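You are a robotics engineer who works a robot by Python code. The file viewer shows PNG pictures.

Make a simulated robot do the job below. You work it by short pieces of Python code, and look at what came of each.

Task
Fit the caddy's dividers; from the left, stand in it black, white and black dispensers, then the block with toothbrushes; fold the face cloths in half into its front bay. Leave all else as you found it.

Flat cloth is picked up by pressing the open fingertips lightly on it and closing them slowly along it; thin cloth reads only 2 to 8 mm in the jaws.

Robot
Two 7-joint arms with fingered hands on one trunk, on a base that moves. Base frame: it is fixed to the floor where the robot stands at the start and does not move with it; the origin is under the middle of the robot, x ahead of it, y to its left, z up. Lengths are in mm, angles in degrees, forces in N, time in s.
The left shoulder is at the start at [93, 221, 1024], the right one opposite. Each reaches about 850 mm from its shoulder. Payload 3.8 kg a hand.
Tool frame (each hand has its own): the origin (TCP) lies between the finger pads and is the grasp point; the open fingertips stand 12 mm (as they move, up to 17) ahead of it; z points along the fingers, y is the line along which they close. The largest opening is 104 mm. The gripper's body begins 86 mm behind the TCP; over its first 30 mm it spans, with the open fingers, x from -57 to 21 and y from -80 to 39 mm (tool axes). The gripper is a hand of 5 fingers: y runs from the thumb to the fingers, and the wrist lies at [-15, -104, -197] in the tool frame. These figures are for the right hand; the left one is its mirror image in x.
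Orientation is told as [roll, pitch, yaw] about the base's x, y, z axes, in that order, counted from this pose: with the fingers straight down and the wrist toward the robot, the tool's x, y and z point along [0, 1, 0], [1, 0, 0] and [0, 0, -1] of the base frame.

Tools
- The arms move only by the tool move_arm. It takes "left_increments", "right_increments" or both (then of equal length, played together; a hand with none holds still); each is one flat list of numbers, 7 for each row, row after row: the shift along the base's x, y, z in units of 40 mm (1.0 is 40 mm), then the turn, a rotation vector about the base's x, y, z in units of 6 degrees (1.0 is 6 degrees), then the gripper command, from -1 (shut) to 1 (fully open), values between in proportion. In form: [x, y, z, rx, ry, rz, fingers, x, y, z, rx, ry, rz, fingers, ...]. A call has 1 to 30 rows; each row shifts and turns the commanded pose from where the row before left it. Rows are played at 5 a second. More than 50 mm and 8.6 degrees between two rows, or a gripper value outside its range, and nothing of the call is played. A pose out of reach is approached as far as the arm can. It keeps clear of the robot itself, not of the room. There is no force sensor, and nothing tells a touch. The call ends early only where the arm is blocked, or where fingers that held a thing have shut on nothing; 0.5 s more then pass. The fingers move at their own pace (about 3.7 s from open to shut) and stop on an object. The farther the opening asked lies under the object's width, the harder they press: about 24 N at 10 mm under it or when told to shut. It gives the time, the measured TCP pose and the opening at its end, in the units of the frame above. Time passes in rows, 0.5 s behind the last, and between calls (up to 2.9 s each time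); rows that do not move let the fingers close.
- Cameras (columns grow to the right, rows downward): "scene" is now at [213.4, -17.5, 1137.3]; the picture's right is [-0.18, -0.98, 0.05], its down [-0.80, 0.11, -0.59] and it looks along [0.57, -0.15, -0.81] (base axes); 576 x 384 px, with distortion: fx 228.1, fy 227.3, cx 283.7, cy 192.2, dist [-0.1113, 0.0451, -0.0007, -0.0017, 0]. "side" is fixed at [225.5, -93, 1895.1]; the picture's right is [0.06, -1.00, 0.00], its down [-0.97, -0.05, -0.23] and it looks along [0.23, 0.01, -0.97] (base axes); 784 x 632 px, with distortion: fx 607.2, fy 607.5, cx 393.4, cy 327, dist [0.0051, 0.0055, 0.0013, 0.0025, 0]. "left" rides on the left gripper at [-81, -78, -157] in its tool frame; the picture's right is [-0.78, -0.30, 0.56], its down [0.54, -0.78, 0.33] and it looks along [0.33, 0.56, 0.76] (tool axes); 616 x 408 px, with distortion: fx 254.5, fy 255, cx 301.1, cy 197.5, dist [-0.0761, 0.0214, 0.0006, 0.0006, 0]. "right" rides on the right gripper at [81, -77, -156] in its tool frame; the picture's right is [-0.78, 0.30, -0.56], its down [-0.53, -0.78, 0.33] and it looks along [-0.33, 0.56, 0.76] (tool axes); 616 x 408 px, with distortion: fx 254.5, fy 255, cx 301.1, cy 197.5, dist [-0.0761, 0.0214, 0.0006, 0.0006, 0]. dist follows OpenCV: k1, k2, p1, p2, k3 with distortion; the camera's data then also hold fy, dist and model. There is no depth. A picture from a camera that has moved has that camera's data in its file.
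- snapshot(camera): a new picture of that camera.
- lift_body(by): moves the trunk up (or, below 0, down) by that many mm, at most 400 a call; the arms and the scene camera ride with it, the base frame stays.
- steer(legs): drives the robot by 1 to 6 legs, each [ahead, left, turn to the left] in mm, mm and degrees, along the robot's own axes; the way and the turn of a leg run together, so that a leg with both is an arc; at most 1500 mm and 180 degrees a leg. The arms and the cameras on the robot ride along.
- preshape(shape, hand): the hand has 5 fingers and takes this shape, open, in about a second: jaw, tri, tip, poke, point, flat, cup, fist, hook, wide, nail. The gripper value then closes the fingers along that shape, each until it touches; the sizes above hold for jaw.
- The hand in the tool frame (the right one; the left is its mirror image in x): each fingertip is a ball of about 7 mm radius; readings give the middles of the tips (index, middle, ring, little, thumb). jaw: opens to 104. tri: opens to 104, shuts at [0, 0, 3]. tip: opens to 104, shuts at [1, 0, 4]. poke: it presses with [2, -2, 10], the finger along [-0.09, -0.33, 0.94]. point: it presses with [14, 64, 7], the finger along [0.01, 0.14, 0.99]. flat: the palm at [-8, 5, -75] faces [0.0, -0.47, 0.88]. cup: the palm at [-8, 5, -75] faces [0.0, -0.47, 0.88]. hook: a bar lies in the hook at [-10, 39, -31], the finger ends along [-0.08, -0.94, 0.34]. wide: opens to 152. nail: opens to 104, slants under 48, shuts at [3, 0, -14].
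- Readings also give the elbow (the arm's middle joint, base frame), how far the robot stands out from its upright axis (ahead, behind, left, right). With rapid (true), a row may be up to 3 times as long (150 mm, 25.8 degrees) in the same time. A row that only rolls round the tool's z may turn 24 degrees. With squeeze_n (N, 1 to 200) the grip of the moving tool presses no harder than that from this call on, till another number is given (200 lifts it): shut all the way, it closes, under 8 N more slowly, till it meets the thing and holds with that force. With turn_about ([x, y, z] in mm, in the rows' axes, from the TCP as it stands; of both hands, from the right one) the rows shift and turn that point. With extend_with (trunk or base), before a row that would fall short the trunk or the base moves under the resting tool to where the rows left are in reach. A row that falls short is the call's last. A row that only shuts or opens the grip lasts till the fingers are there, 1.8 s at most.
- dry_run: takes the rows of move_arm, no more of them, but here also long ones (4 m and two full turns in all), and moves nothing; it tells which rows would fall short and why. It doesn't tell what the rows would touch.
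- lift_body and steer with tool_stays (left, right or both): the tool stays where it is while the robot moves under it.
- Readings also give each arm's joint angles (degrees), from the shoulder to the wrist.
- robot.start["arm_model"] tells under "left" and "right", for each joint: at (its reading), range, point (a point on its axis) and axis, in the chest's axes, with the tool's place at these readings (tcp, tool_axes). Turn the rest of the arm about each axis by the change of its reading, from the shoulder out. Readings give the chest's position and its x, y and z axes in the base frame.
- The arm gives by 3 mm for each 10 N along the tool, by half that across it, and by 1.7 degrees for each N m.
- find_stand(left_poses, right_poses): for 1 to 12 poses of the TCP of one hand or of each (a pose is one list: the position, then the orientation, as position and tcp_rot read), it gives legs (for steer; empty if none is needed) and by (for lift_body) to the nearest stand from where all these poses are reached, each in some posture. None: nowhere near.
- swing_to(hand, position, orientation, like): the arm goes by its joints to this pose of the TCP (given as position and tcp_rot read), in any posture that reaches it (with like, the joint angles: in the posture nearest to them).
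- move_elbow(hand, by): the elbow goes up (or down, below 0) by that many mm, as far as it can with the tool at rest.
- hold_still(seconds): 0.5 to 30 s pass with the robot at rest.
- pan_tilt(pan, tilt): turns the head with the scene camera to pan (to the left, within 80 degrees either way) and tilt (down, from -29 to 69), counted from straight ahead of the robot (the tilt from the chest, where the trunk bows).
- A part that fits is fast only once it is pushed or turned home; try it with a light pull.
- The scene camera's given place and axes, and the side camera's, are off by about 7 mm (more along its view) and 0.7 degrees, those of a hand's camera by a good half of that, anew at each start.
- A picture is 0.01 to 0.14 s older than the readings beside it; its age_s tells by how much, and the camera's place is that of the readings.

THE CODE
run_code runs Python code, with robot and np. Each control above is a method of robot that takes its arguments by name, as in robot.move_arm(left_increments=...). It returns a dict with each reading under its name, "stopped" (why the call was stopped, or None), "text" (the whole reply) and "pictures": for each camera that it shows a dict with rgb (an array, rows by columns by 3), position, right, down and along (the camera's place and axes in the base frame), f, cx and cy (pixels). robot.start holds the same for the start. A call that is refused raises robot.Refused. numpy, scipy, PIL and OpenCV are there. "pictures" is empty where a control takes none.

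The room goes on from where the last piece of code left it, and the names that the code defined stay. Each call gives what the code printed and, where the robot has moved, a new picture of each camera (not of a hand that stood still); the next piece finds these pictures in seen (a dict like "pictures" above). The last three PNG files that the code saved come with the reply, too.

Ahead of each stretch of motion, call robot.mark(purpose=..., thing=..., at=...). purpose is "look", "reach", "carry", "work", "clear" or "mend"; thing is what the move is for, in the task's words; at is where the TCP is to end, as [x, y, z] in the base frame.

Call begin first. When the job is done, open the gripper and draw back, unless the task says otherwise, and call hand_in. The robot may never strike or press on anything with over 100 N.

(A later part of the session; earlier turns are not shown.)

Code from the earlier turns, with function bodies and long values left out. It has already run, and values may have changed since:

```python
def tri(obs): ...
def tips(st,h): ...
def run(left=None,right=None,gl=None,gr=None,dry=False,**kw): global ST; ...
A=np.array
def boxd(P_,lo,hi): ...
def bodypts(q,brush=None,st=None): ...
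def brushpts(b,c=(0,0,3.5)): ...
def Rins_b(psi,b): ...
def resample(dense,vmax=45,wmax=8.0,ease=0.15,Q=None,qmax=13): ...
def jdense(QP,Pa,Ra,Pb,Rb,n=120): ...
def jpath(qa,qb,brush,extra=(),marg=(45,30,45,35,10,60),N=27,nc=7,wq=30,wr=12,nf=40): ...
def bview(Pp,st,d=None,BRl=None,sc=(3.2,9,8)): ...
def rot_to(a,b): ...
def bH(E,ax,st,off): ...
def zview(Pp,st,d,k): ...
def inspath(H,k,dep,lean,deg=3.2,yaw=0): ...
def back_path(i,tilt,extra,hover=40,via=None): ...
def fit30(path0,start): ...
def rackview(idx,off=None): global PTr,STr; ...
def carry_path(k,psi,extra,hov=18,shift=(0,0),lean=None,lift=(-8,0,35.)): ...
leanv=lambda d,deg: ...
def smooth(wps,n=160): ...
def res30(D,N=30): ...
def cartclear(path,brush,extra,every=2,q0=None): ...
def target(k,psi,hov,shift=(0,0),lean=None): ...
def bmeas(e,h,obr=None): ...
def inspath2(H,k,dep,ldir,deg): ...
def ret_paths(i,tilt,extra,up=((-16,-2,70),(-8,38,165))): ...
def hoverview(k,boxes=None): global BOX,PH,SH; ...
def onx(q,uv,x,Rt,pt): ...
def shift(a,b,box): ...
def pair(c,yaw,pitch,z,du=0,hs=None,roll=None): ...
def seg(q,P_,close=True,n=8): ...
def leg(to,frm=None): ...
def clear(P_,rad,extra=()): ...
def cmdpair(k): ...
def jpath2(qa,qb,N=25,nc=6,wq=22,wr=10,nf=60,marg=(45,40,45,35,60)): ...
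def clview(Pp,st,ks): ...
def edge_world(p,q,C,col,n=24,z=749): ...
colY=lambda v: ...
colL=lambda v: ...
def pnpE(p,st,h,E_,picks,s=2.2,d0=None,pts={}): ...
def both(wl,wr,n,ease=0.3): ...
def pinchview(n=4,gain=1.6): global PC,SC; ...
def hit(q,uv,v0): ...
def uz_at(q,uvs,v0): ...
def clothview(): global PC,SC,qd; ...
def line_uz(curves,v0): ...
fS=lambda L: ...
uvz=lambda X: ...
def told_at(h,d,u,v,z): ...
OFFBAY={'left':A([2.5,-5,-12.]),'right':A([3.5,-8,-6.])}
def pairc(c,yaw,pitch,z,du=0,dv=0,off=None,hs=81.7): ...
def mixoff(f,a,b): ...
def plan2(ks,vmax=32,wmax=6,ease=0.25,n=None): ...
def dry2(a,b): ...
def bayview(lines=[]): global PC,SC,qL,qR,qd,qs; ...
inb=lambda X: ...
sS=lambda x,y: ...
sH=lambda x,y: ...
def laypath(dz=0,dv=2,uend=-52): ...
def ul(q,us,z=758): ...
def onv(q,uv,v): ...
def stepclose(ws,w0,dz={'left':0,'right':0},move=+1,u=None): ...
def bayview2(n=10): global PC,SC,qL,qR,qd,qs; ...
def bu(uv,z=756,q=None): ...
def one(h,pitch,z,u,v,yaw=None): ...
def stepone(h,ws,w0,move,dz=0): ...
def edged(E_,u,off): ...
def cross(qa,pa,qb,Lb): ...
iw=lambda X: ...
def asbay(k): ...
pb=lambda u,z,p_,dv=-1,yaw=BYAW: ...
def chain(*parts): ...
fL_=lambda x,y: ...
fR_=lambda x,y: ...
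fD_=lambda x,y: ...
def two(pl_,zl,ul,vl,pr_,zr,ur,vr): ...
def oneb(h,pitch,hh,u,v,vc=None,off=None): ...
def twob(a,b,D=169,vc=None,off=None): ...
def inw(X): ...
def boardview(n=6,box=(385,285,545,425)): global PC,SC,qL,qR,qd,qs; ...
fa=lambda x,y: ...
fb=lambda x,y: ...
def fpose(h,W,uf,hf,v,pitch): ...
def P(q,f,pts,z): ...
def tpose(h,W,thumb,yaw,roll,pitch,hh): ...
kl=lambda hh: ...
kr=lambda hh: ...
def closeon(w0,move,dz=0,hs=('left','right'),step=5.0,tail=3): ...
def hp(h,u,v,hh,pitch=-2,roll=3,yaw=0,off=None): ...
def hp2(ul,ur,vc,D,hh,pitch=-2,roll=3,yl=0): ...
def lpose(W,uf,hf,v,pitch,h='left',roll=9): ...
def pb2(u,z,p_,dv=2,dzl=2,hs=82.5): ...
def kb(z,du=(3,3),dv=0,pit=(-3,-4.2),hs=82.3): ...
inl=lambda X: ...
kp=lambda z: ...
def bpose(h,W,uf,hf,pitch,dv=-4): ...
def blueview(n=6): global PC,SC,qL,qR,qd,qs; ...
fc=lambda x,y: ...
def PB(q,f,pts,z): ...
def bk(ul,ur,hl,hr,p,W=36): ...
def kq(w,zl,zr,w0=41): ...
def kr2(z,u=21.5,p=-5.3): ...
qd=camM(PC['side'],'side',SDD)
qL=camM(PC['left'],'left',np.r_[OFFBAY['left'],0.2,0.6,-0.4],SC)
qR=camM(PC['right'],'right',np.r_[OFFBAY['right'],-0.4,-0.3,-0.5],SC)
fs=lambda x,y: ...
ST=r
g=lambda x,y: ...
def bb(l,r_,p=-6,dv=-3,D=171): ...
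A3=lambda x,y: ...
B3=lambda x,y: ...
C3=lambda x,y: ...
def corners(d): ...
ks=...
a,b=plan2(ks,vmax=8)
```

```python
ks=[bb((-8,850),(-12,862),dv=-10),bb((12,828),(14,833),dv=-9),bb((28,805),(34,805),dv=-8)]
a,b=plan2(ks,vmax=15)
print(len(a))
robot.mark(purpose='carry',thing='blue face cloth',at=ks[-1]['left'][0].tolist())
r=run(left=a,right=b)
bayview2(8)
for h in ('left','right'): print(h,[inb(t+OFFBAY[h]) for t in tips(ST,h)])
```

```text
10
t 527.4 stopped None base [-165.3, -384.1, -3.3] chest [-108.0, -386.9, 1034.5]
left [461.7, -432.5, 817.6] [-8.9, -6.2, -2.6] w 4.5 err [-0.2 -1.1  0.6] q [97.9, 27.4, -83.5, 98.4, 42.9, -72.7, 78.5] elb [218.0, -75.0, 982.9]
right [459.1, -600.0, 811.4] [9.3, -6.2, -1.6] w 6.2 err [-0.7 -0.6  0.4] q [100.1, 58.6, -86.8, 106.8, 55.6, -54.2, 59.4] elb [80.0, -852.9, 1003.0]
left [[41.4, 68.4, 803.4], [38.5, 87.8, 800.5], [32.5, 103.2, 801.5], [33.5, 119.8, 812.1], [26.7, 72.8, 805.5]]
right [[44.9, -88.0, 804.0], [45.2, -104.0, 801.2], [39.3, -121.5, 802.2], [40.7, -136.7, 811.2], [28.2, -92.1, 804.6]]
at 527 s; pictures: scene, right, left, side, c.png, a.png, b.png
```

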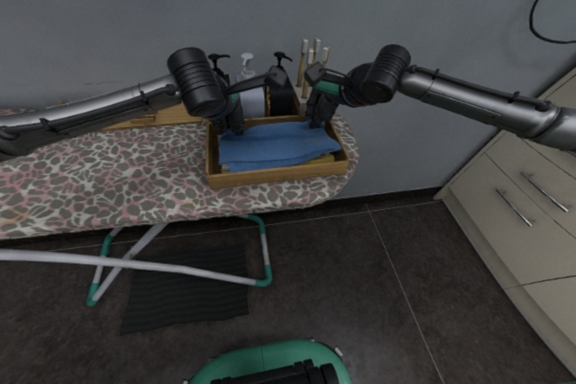

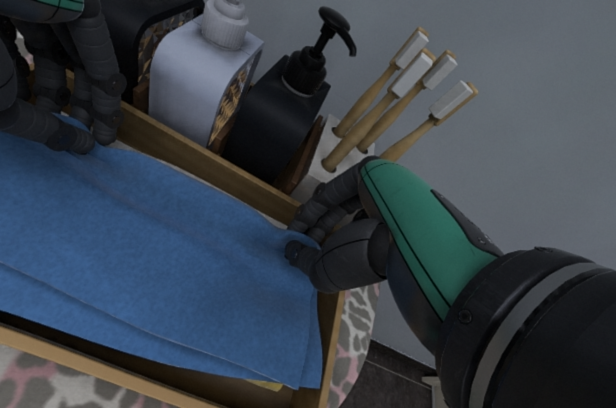

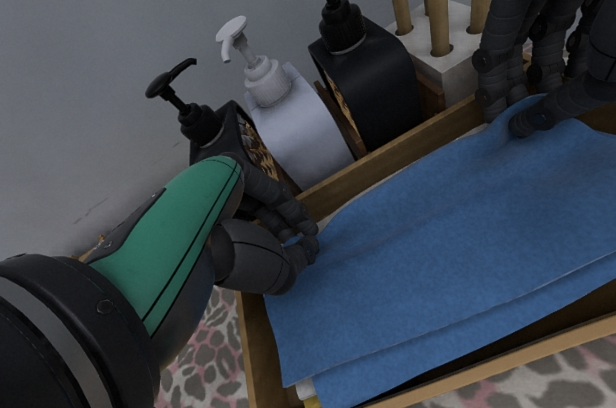

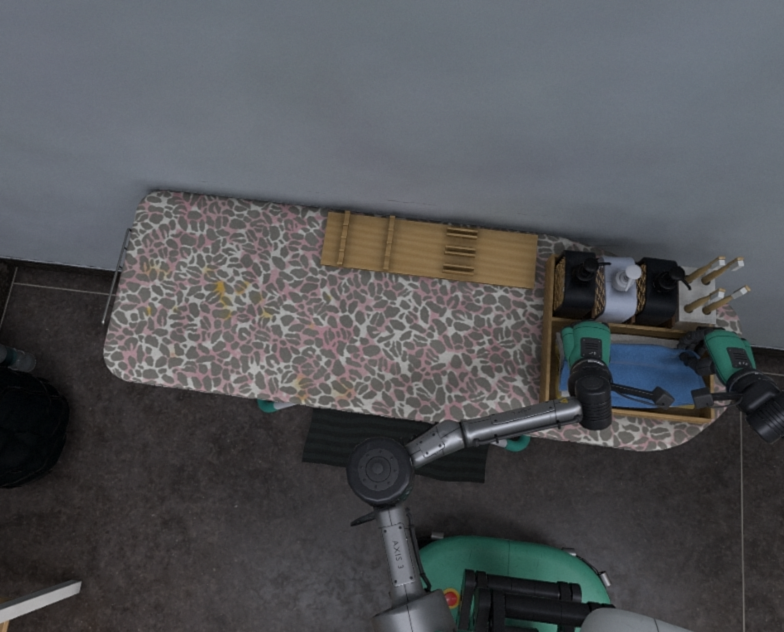

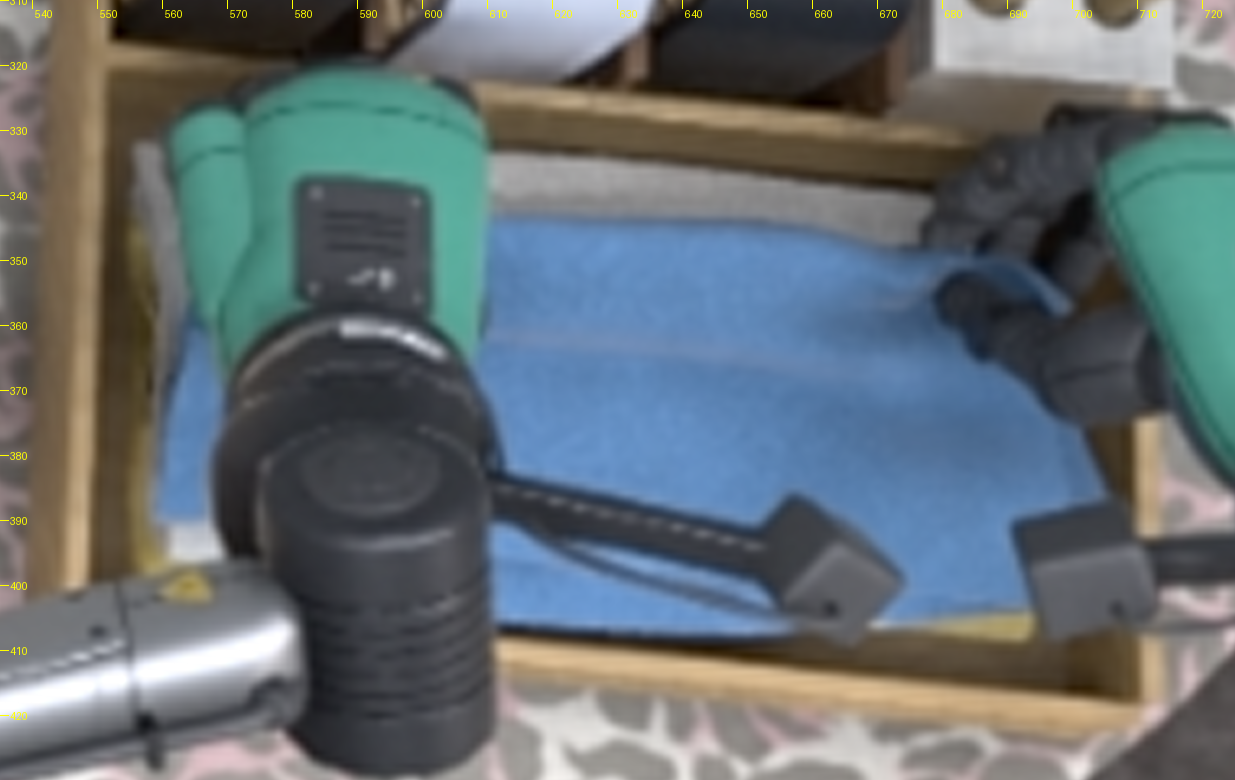

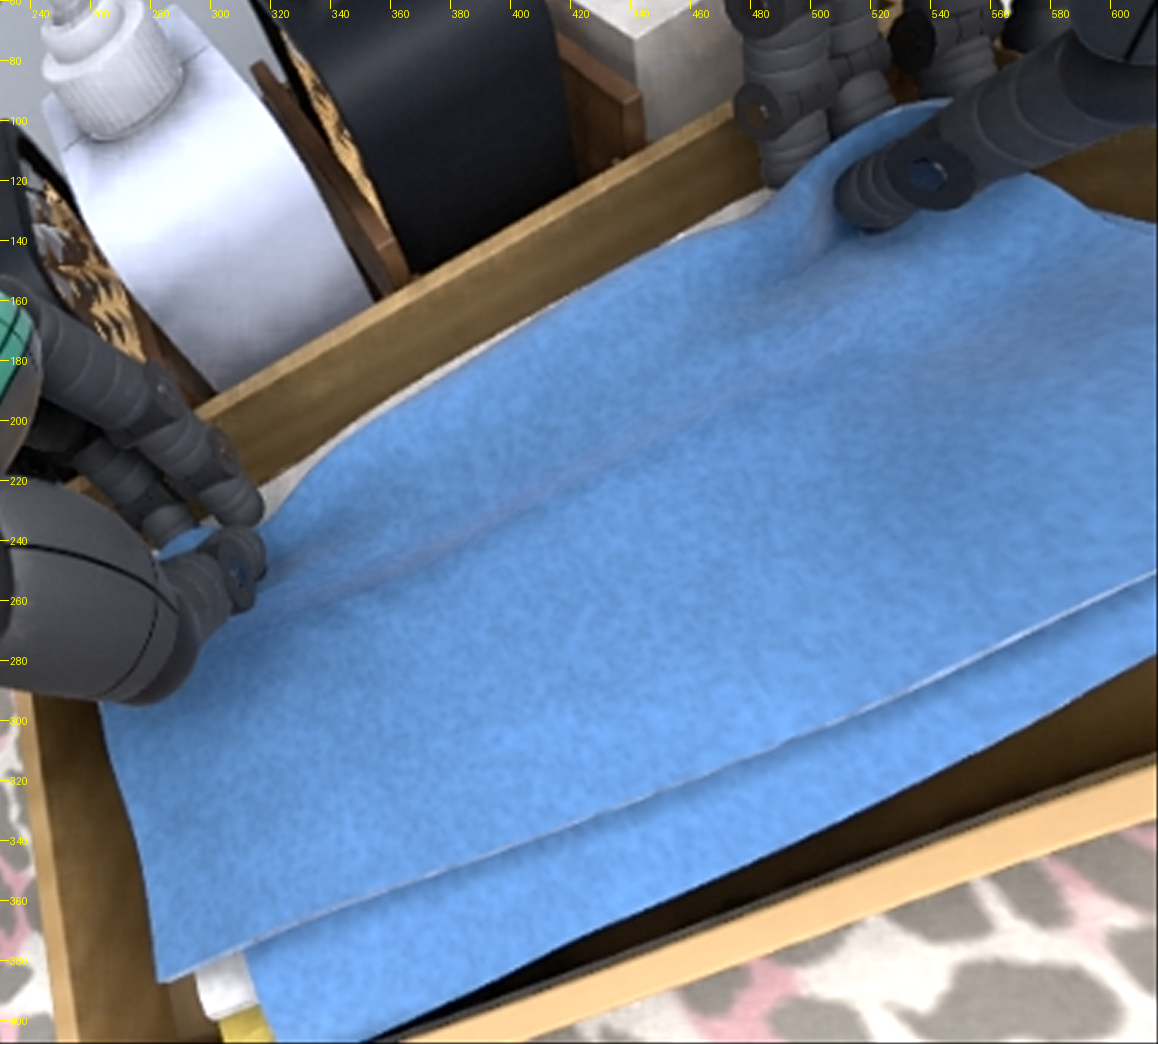

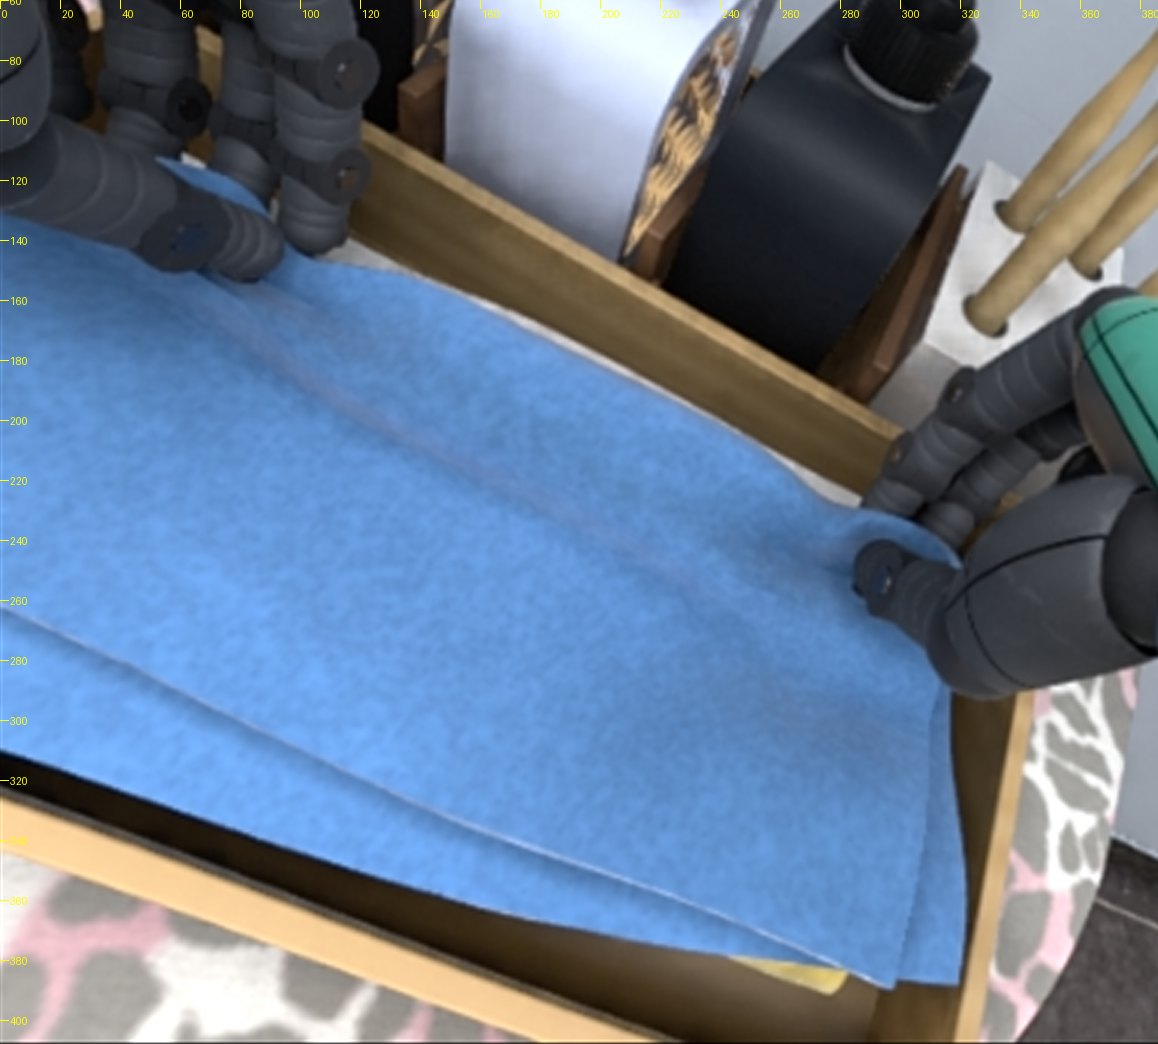

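```python
corners({'topL':[(qL,A3(160,982)),(qd,C3(157,521))]})
ks=[bb((19,801),(33,803),dv=-10)]
a,b=plan2(ks,vmax=4)
print(len(a))
robot.mark(purpose='carry',thing='blue face cloth',at=ks[-1]['left'][0].tolist())
r=run(left=a,right=b)
bayview2(8)
```

```text
topL [-53.2, 124.4, 789.3] [array([0.3, 0.8]), array([-0. , -0.3])]
4
t 528.5 stopped None base [-165.3, -384.1, -3.3] chest [-108.0, -386.8, 1034.5]
left [453.0, -434.3, 813.2] [-8.9, -6.2, -2.6] w 4.5 err [ 0.1 -1.   0.2] q [97.3, 27.6, -83.7, 100.1, 41.9, -73.5, 79.8] elb [216.9, -74.0, 980.1]
right [457.9, -602.3, 809.3] [9.4, -6.3, -1.6] w 6.2 err [-0.8 -1.2  0.3] q [99.8, 59.2, -86.8, 107.0, 55.5, -53.8, 59.3] elb [76.8, -855.2, 1001.9]
at 529 s; pictures: scene, left, side, c.png, a.png, b.png
```

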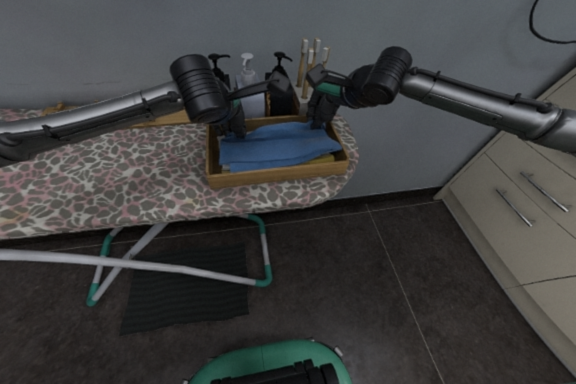

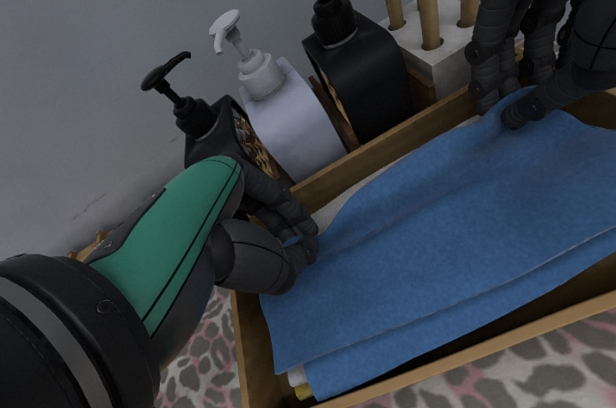

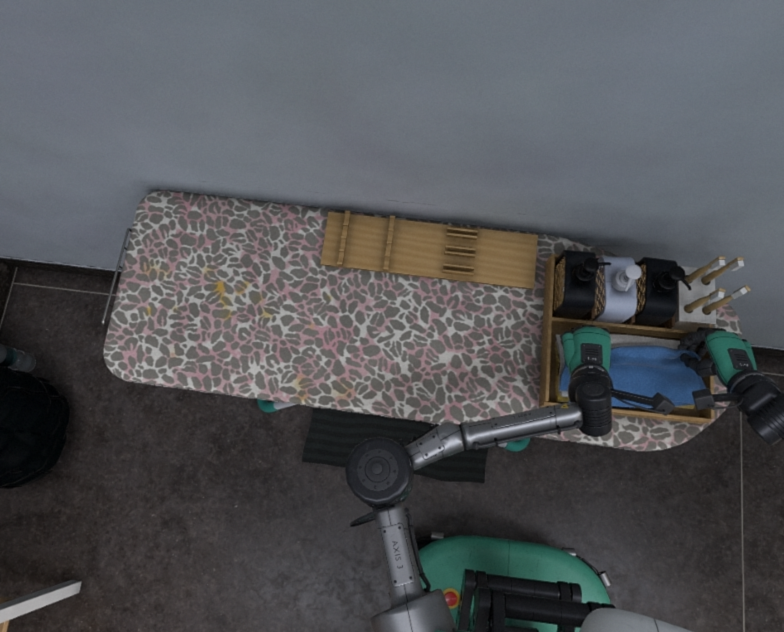

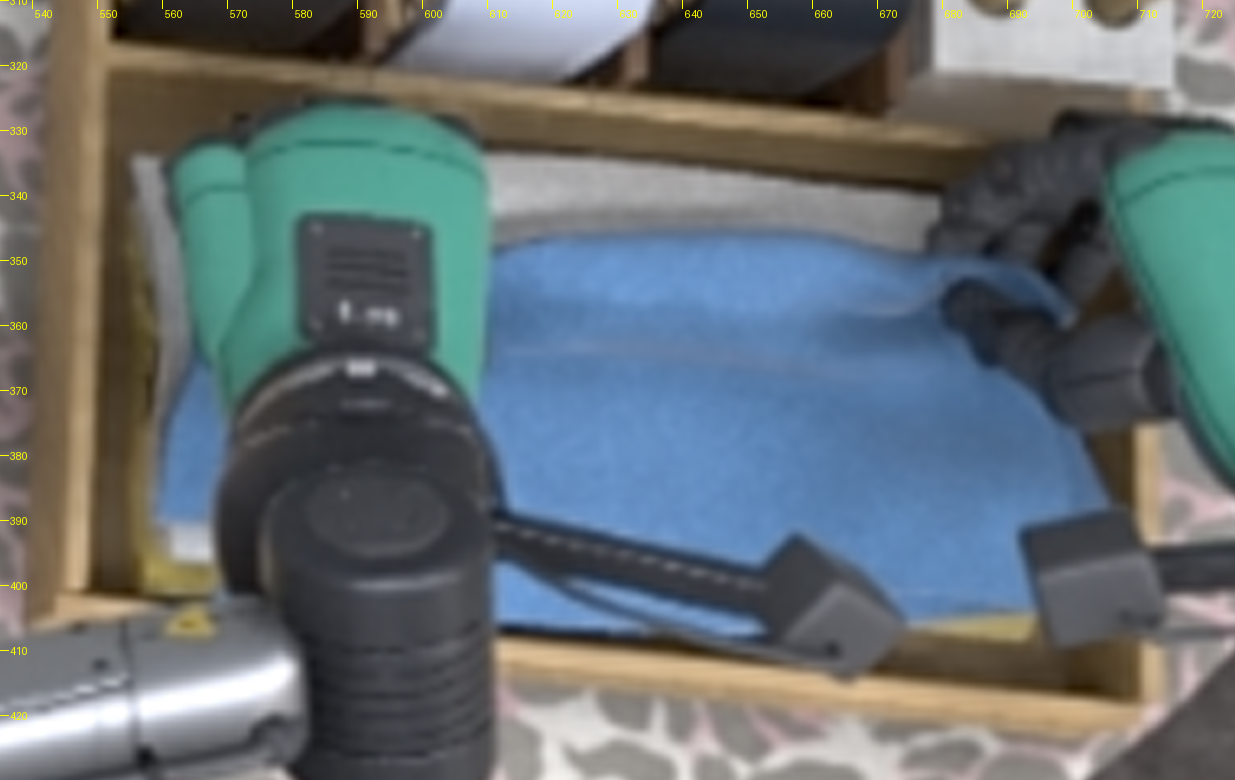

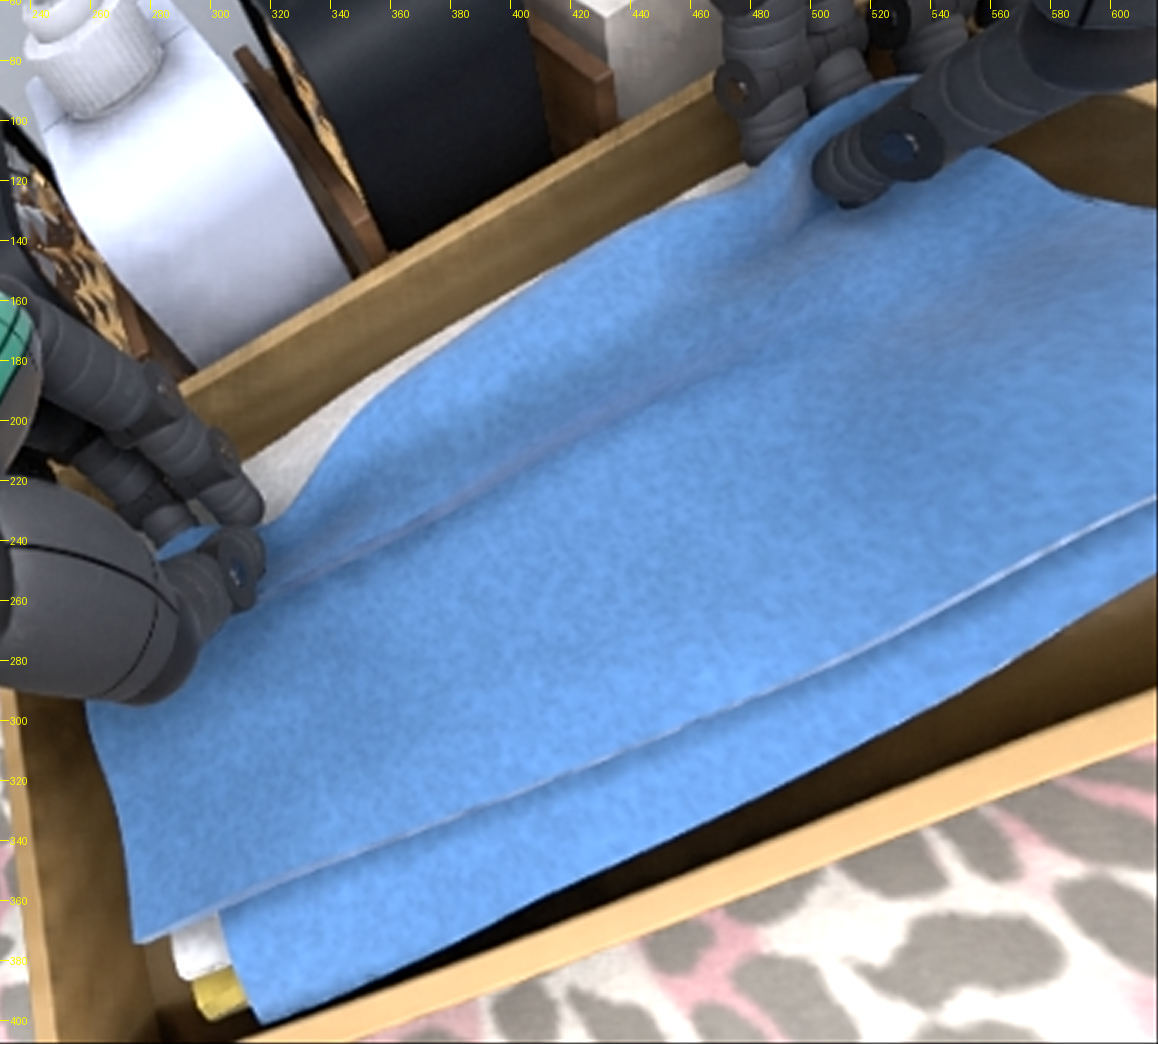

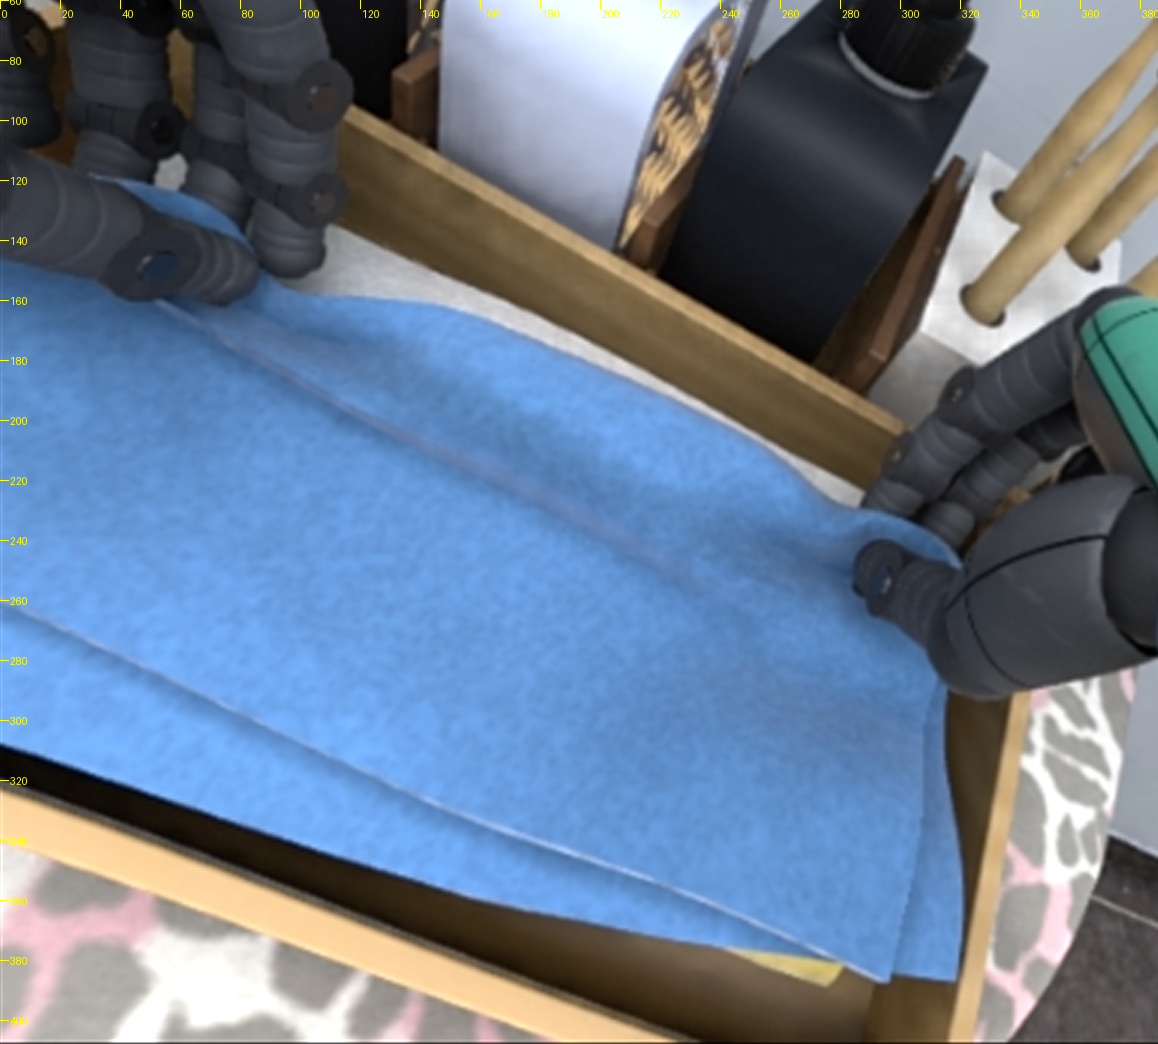

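```python
ks=[bb((6,828),(14,833),dv=-10),bb((-14,853),(-6,862),dv=-10),bb((-36,878),(-24,884),dv=-10),bb((-50,891),(-30,890),dv=-11)]
a,b=plan2(ks,vmax=16)
print(len(a))
robot.mark(purpose='mend',thing='blue face cloth',at=ks[-1]['left'][0].tolist())
r=run(left=a,right=b)
bayview2(8)
```

```text
11
t 531.1 stopped None base [-165.3, -384.1, -3.3] chest [-108.1, -386.8, 1034.9]
left [383.4, -432.1, 903.3] [-8.9, -6.2, -2.7] w 4.5 err [-0.5 -0.4  0.3] q [105.2, 30.3, -77.9, 114.2, 51.0, -87.2, 84.0] elb [215.9, -61.0, 1021.1]
right [394.4, -599.9, 896.8] [9.4, -6.3, -1.7] w 6.2 err [-1.3 -0.7  0.8] q [106.3, 67.5, -79.7, 121.4, 64.1, -65.8, 59.8] elb [40.9, -876.1, 1027.1]
at 531 s; pictures: scene, right, left, side, c.png, a.png, b.png
```

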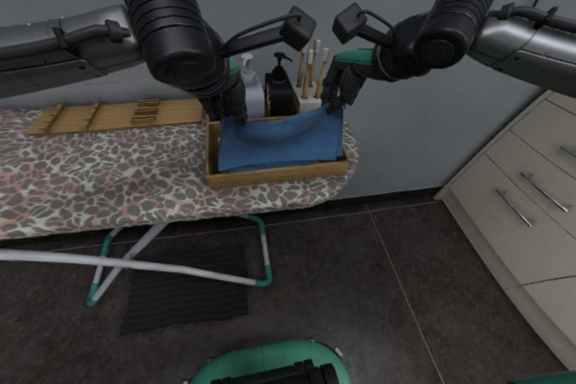

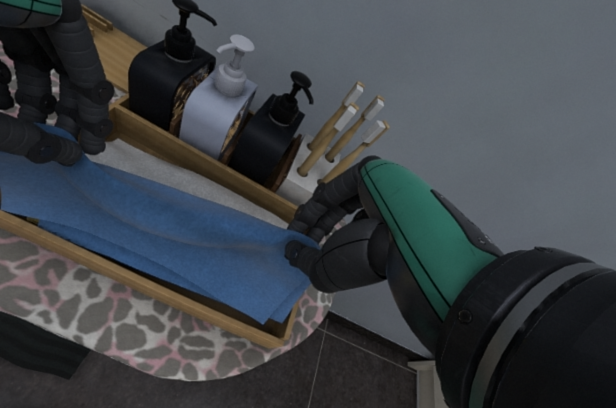

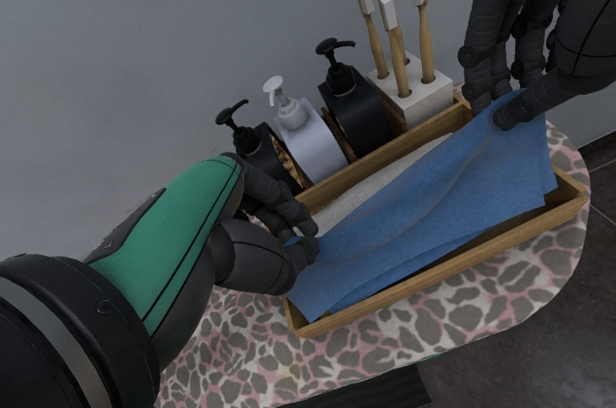

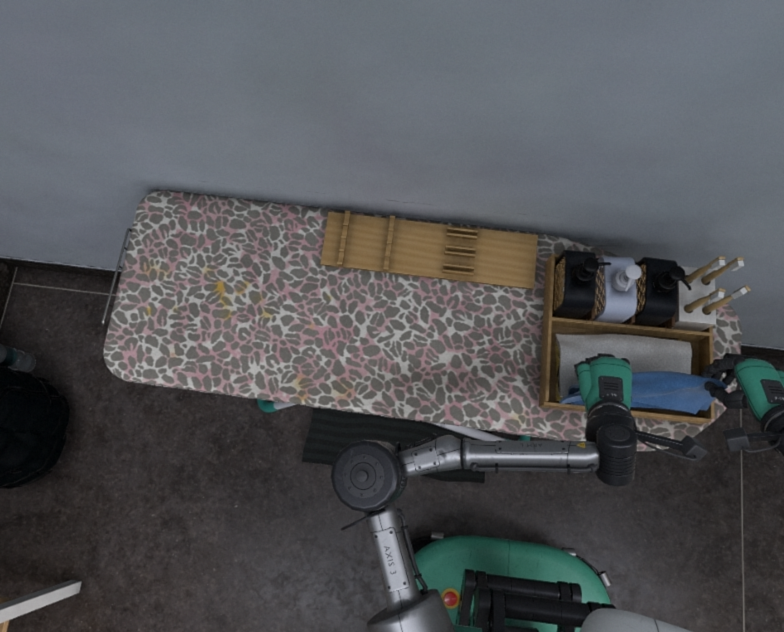

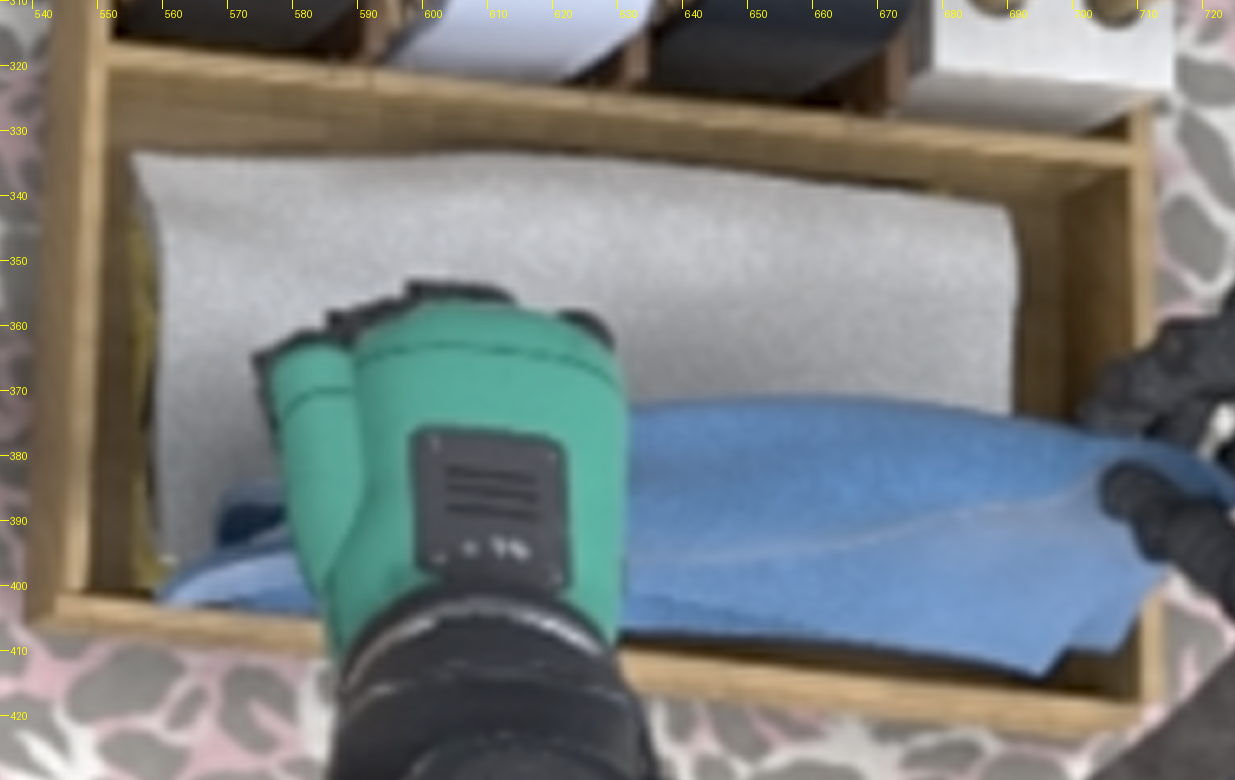

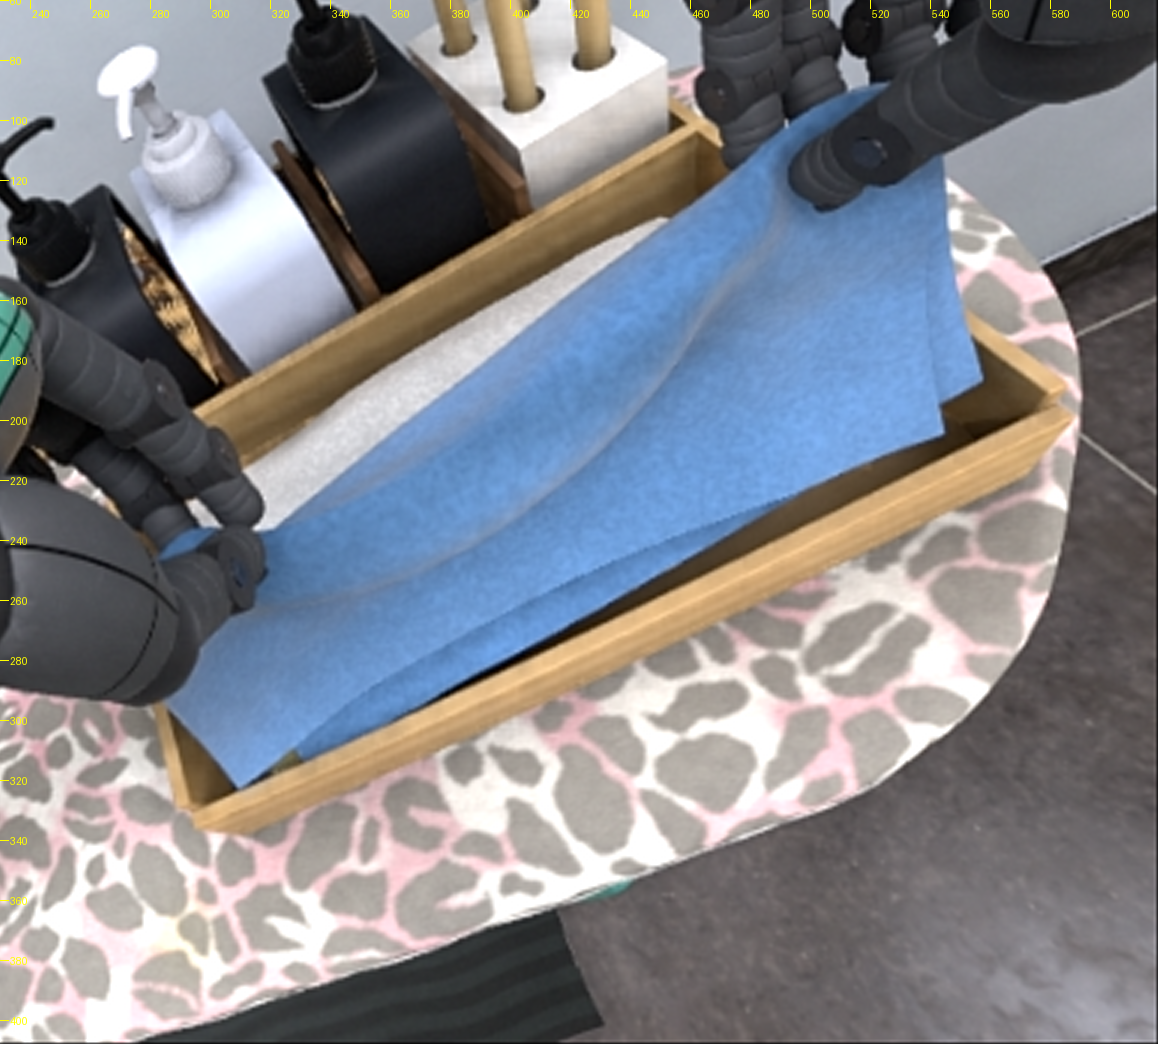

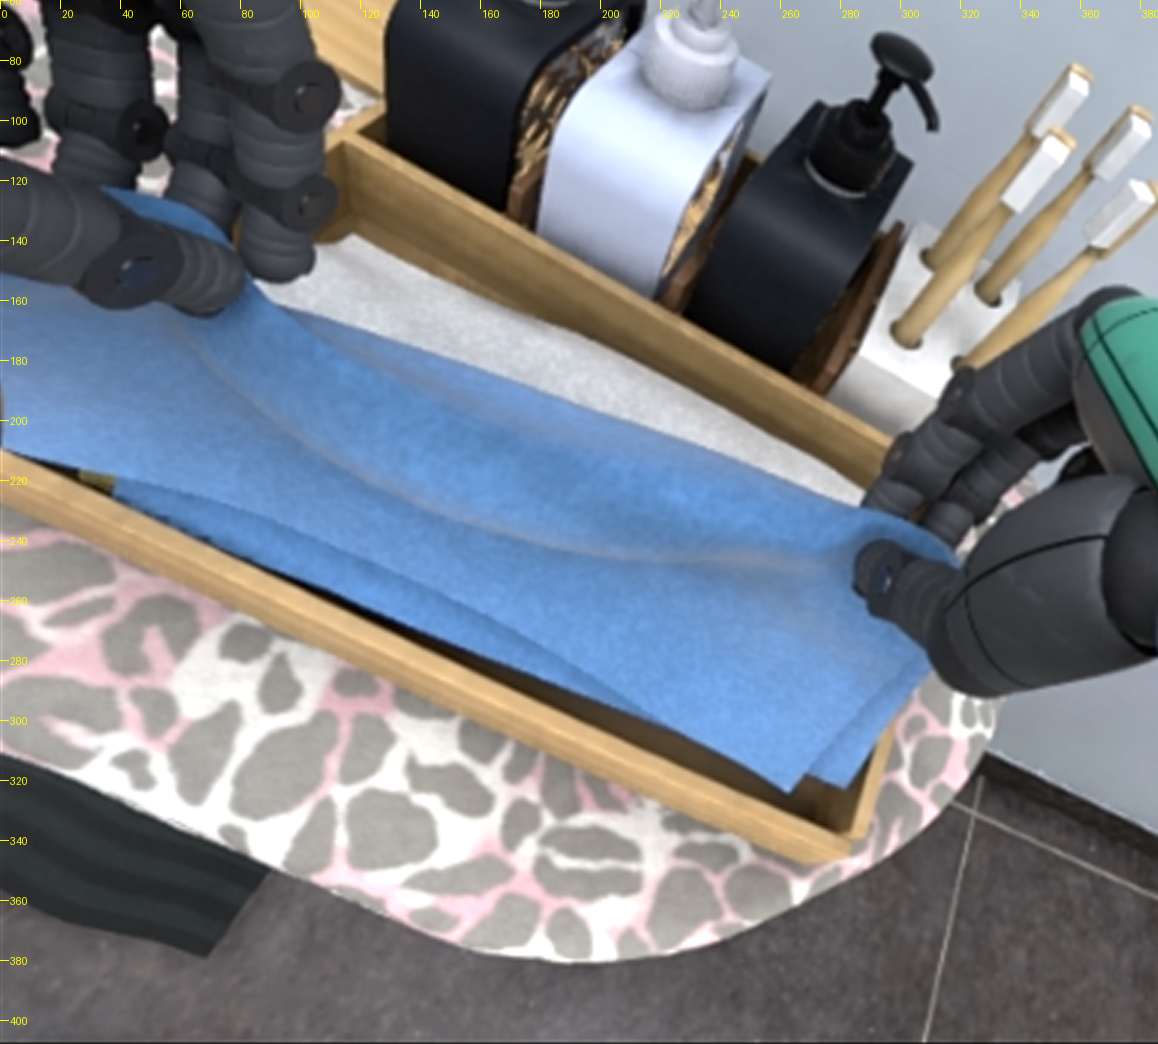

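```python
corners({'topL':[(qL,A3(240,789)),(qR,B3(2,450)),(qd,C3(155,600))],'topR':[(qL,A3(944,433)),(qR,B3(790,793)),(qd,C3(1044,677))],'botR':[(qL,A3(983,381)),(qR,B3(844,790)),(qd,C3(1115,652))]})
ks=[bb((-47,879),(-29,886),dv=-14),bb((-39,868),(-23,879),dv=-13)]
a,b=plan2(ks,vmax=6)
print(len(a))
robot.mark(purpose='carry',thing='blue face cloth',at=ks[-1]['left'][0].tolist())
r=run(left=a,right=b)
bayview2(8)
```

```text
topL [-77.3, 125.1, 792.0] [array([ 0.2, -1.3]), array([-0.6, -0.2]), array([-0.2,  0.6])]
topR [-69.9, -122.0, 784.5] [array([ 2. , -0.7]), array([-0.9,  0.7]), array([-0.5, -0.7])]
botR [-61.5, -141.0, 784.9] [array([ 1.9, -0.6]), array([-0.2,  0.4]), array([-0.7, -0.5])]
7
t 533.2 stopped None base [-165.3, -384.1, -3.3] chest [-108.4, -386.7, 1035.2]
left [394.2, -435.4, 880.4] [-8.9, -6.2, -2.6] w 4.5 err [-0.6 -1.3  0.4] q [102.9, 29.8, -79.6, 112.3, 48.1, -84.7, 83.9] elb [216.0, -63.9, 1010.0]
right [401.3, -602.7, 885.7] [9.3, -6.2, -1.7] w 6.2 err [-1.3 -1.2  0.7] q [106.9, 67.3, -82.5, 120.0, 63.2, -63.6, 59.7] elb [42.0, -875.0, 1027.1]
at 533 s; pictures: scene, right, left, side, c.png, a.png, b.png
```

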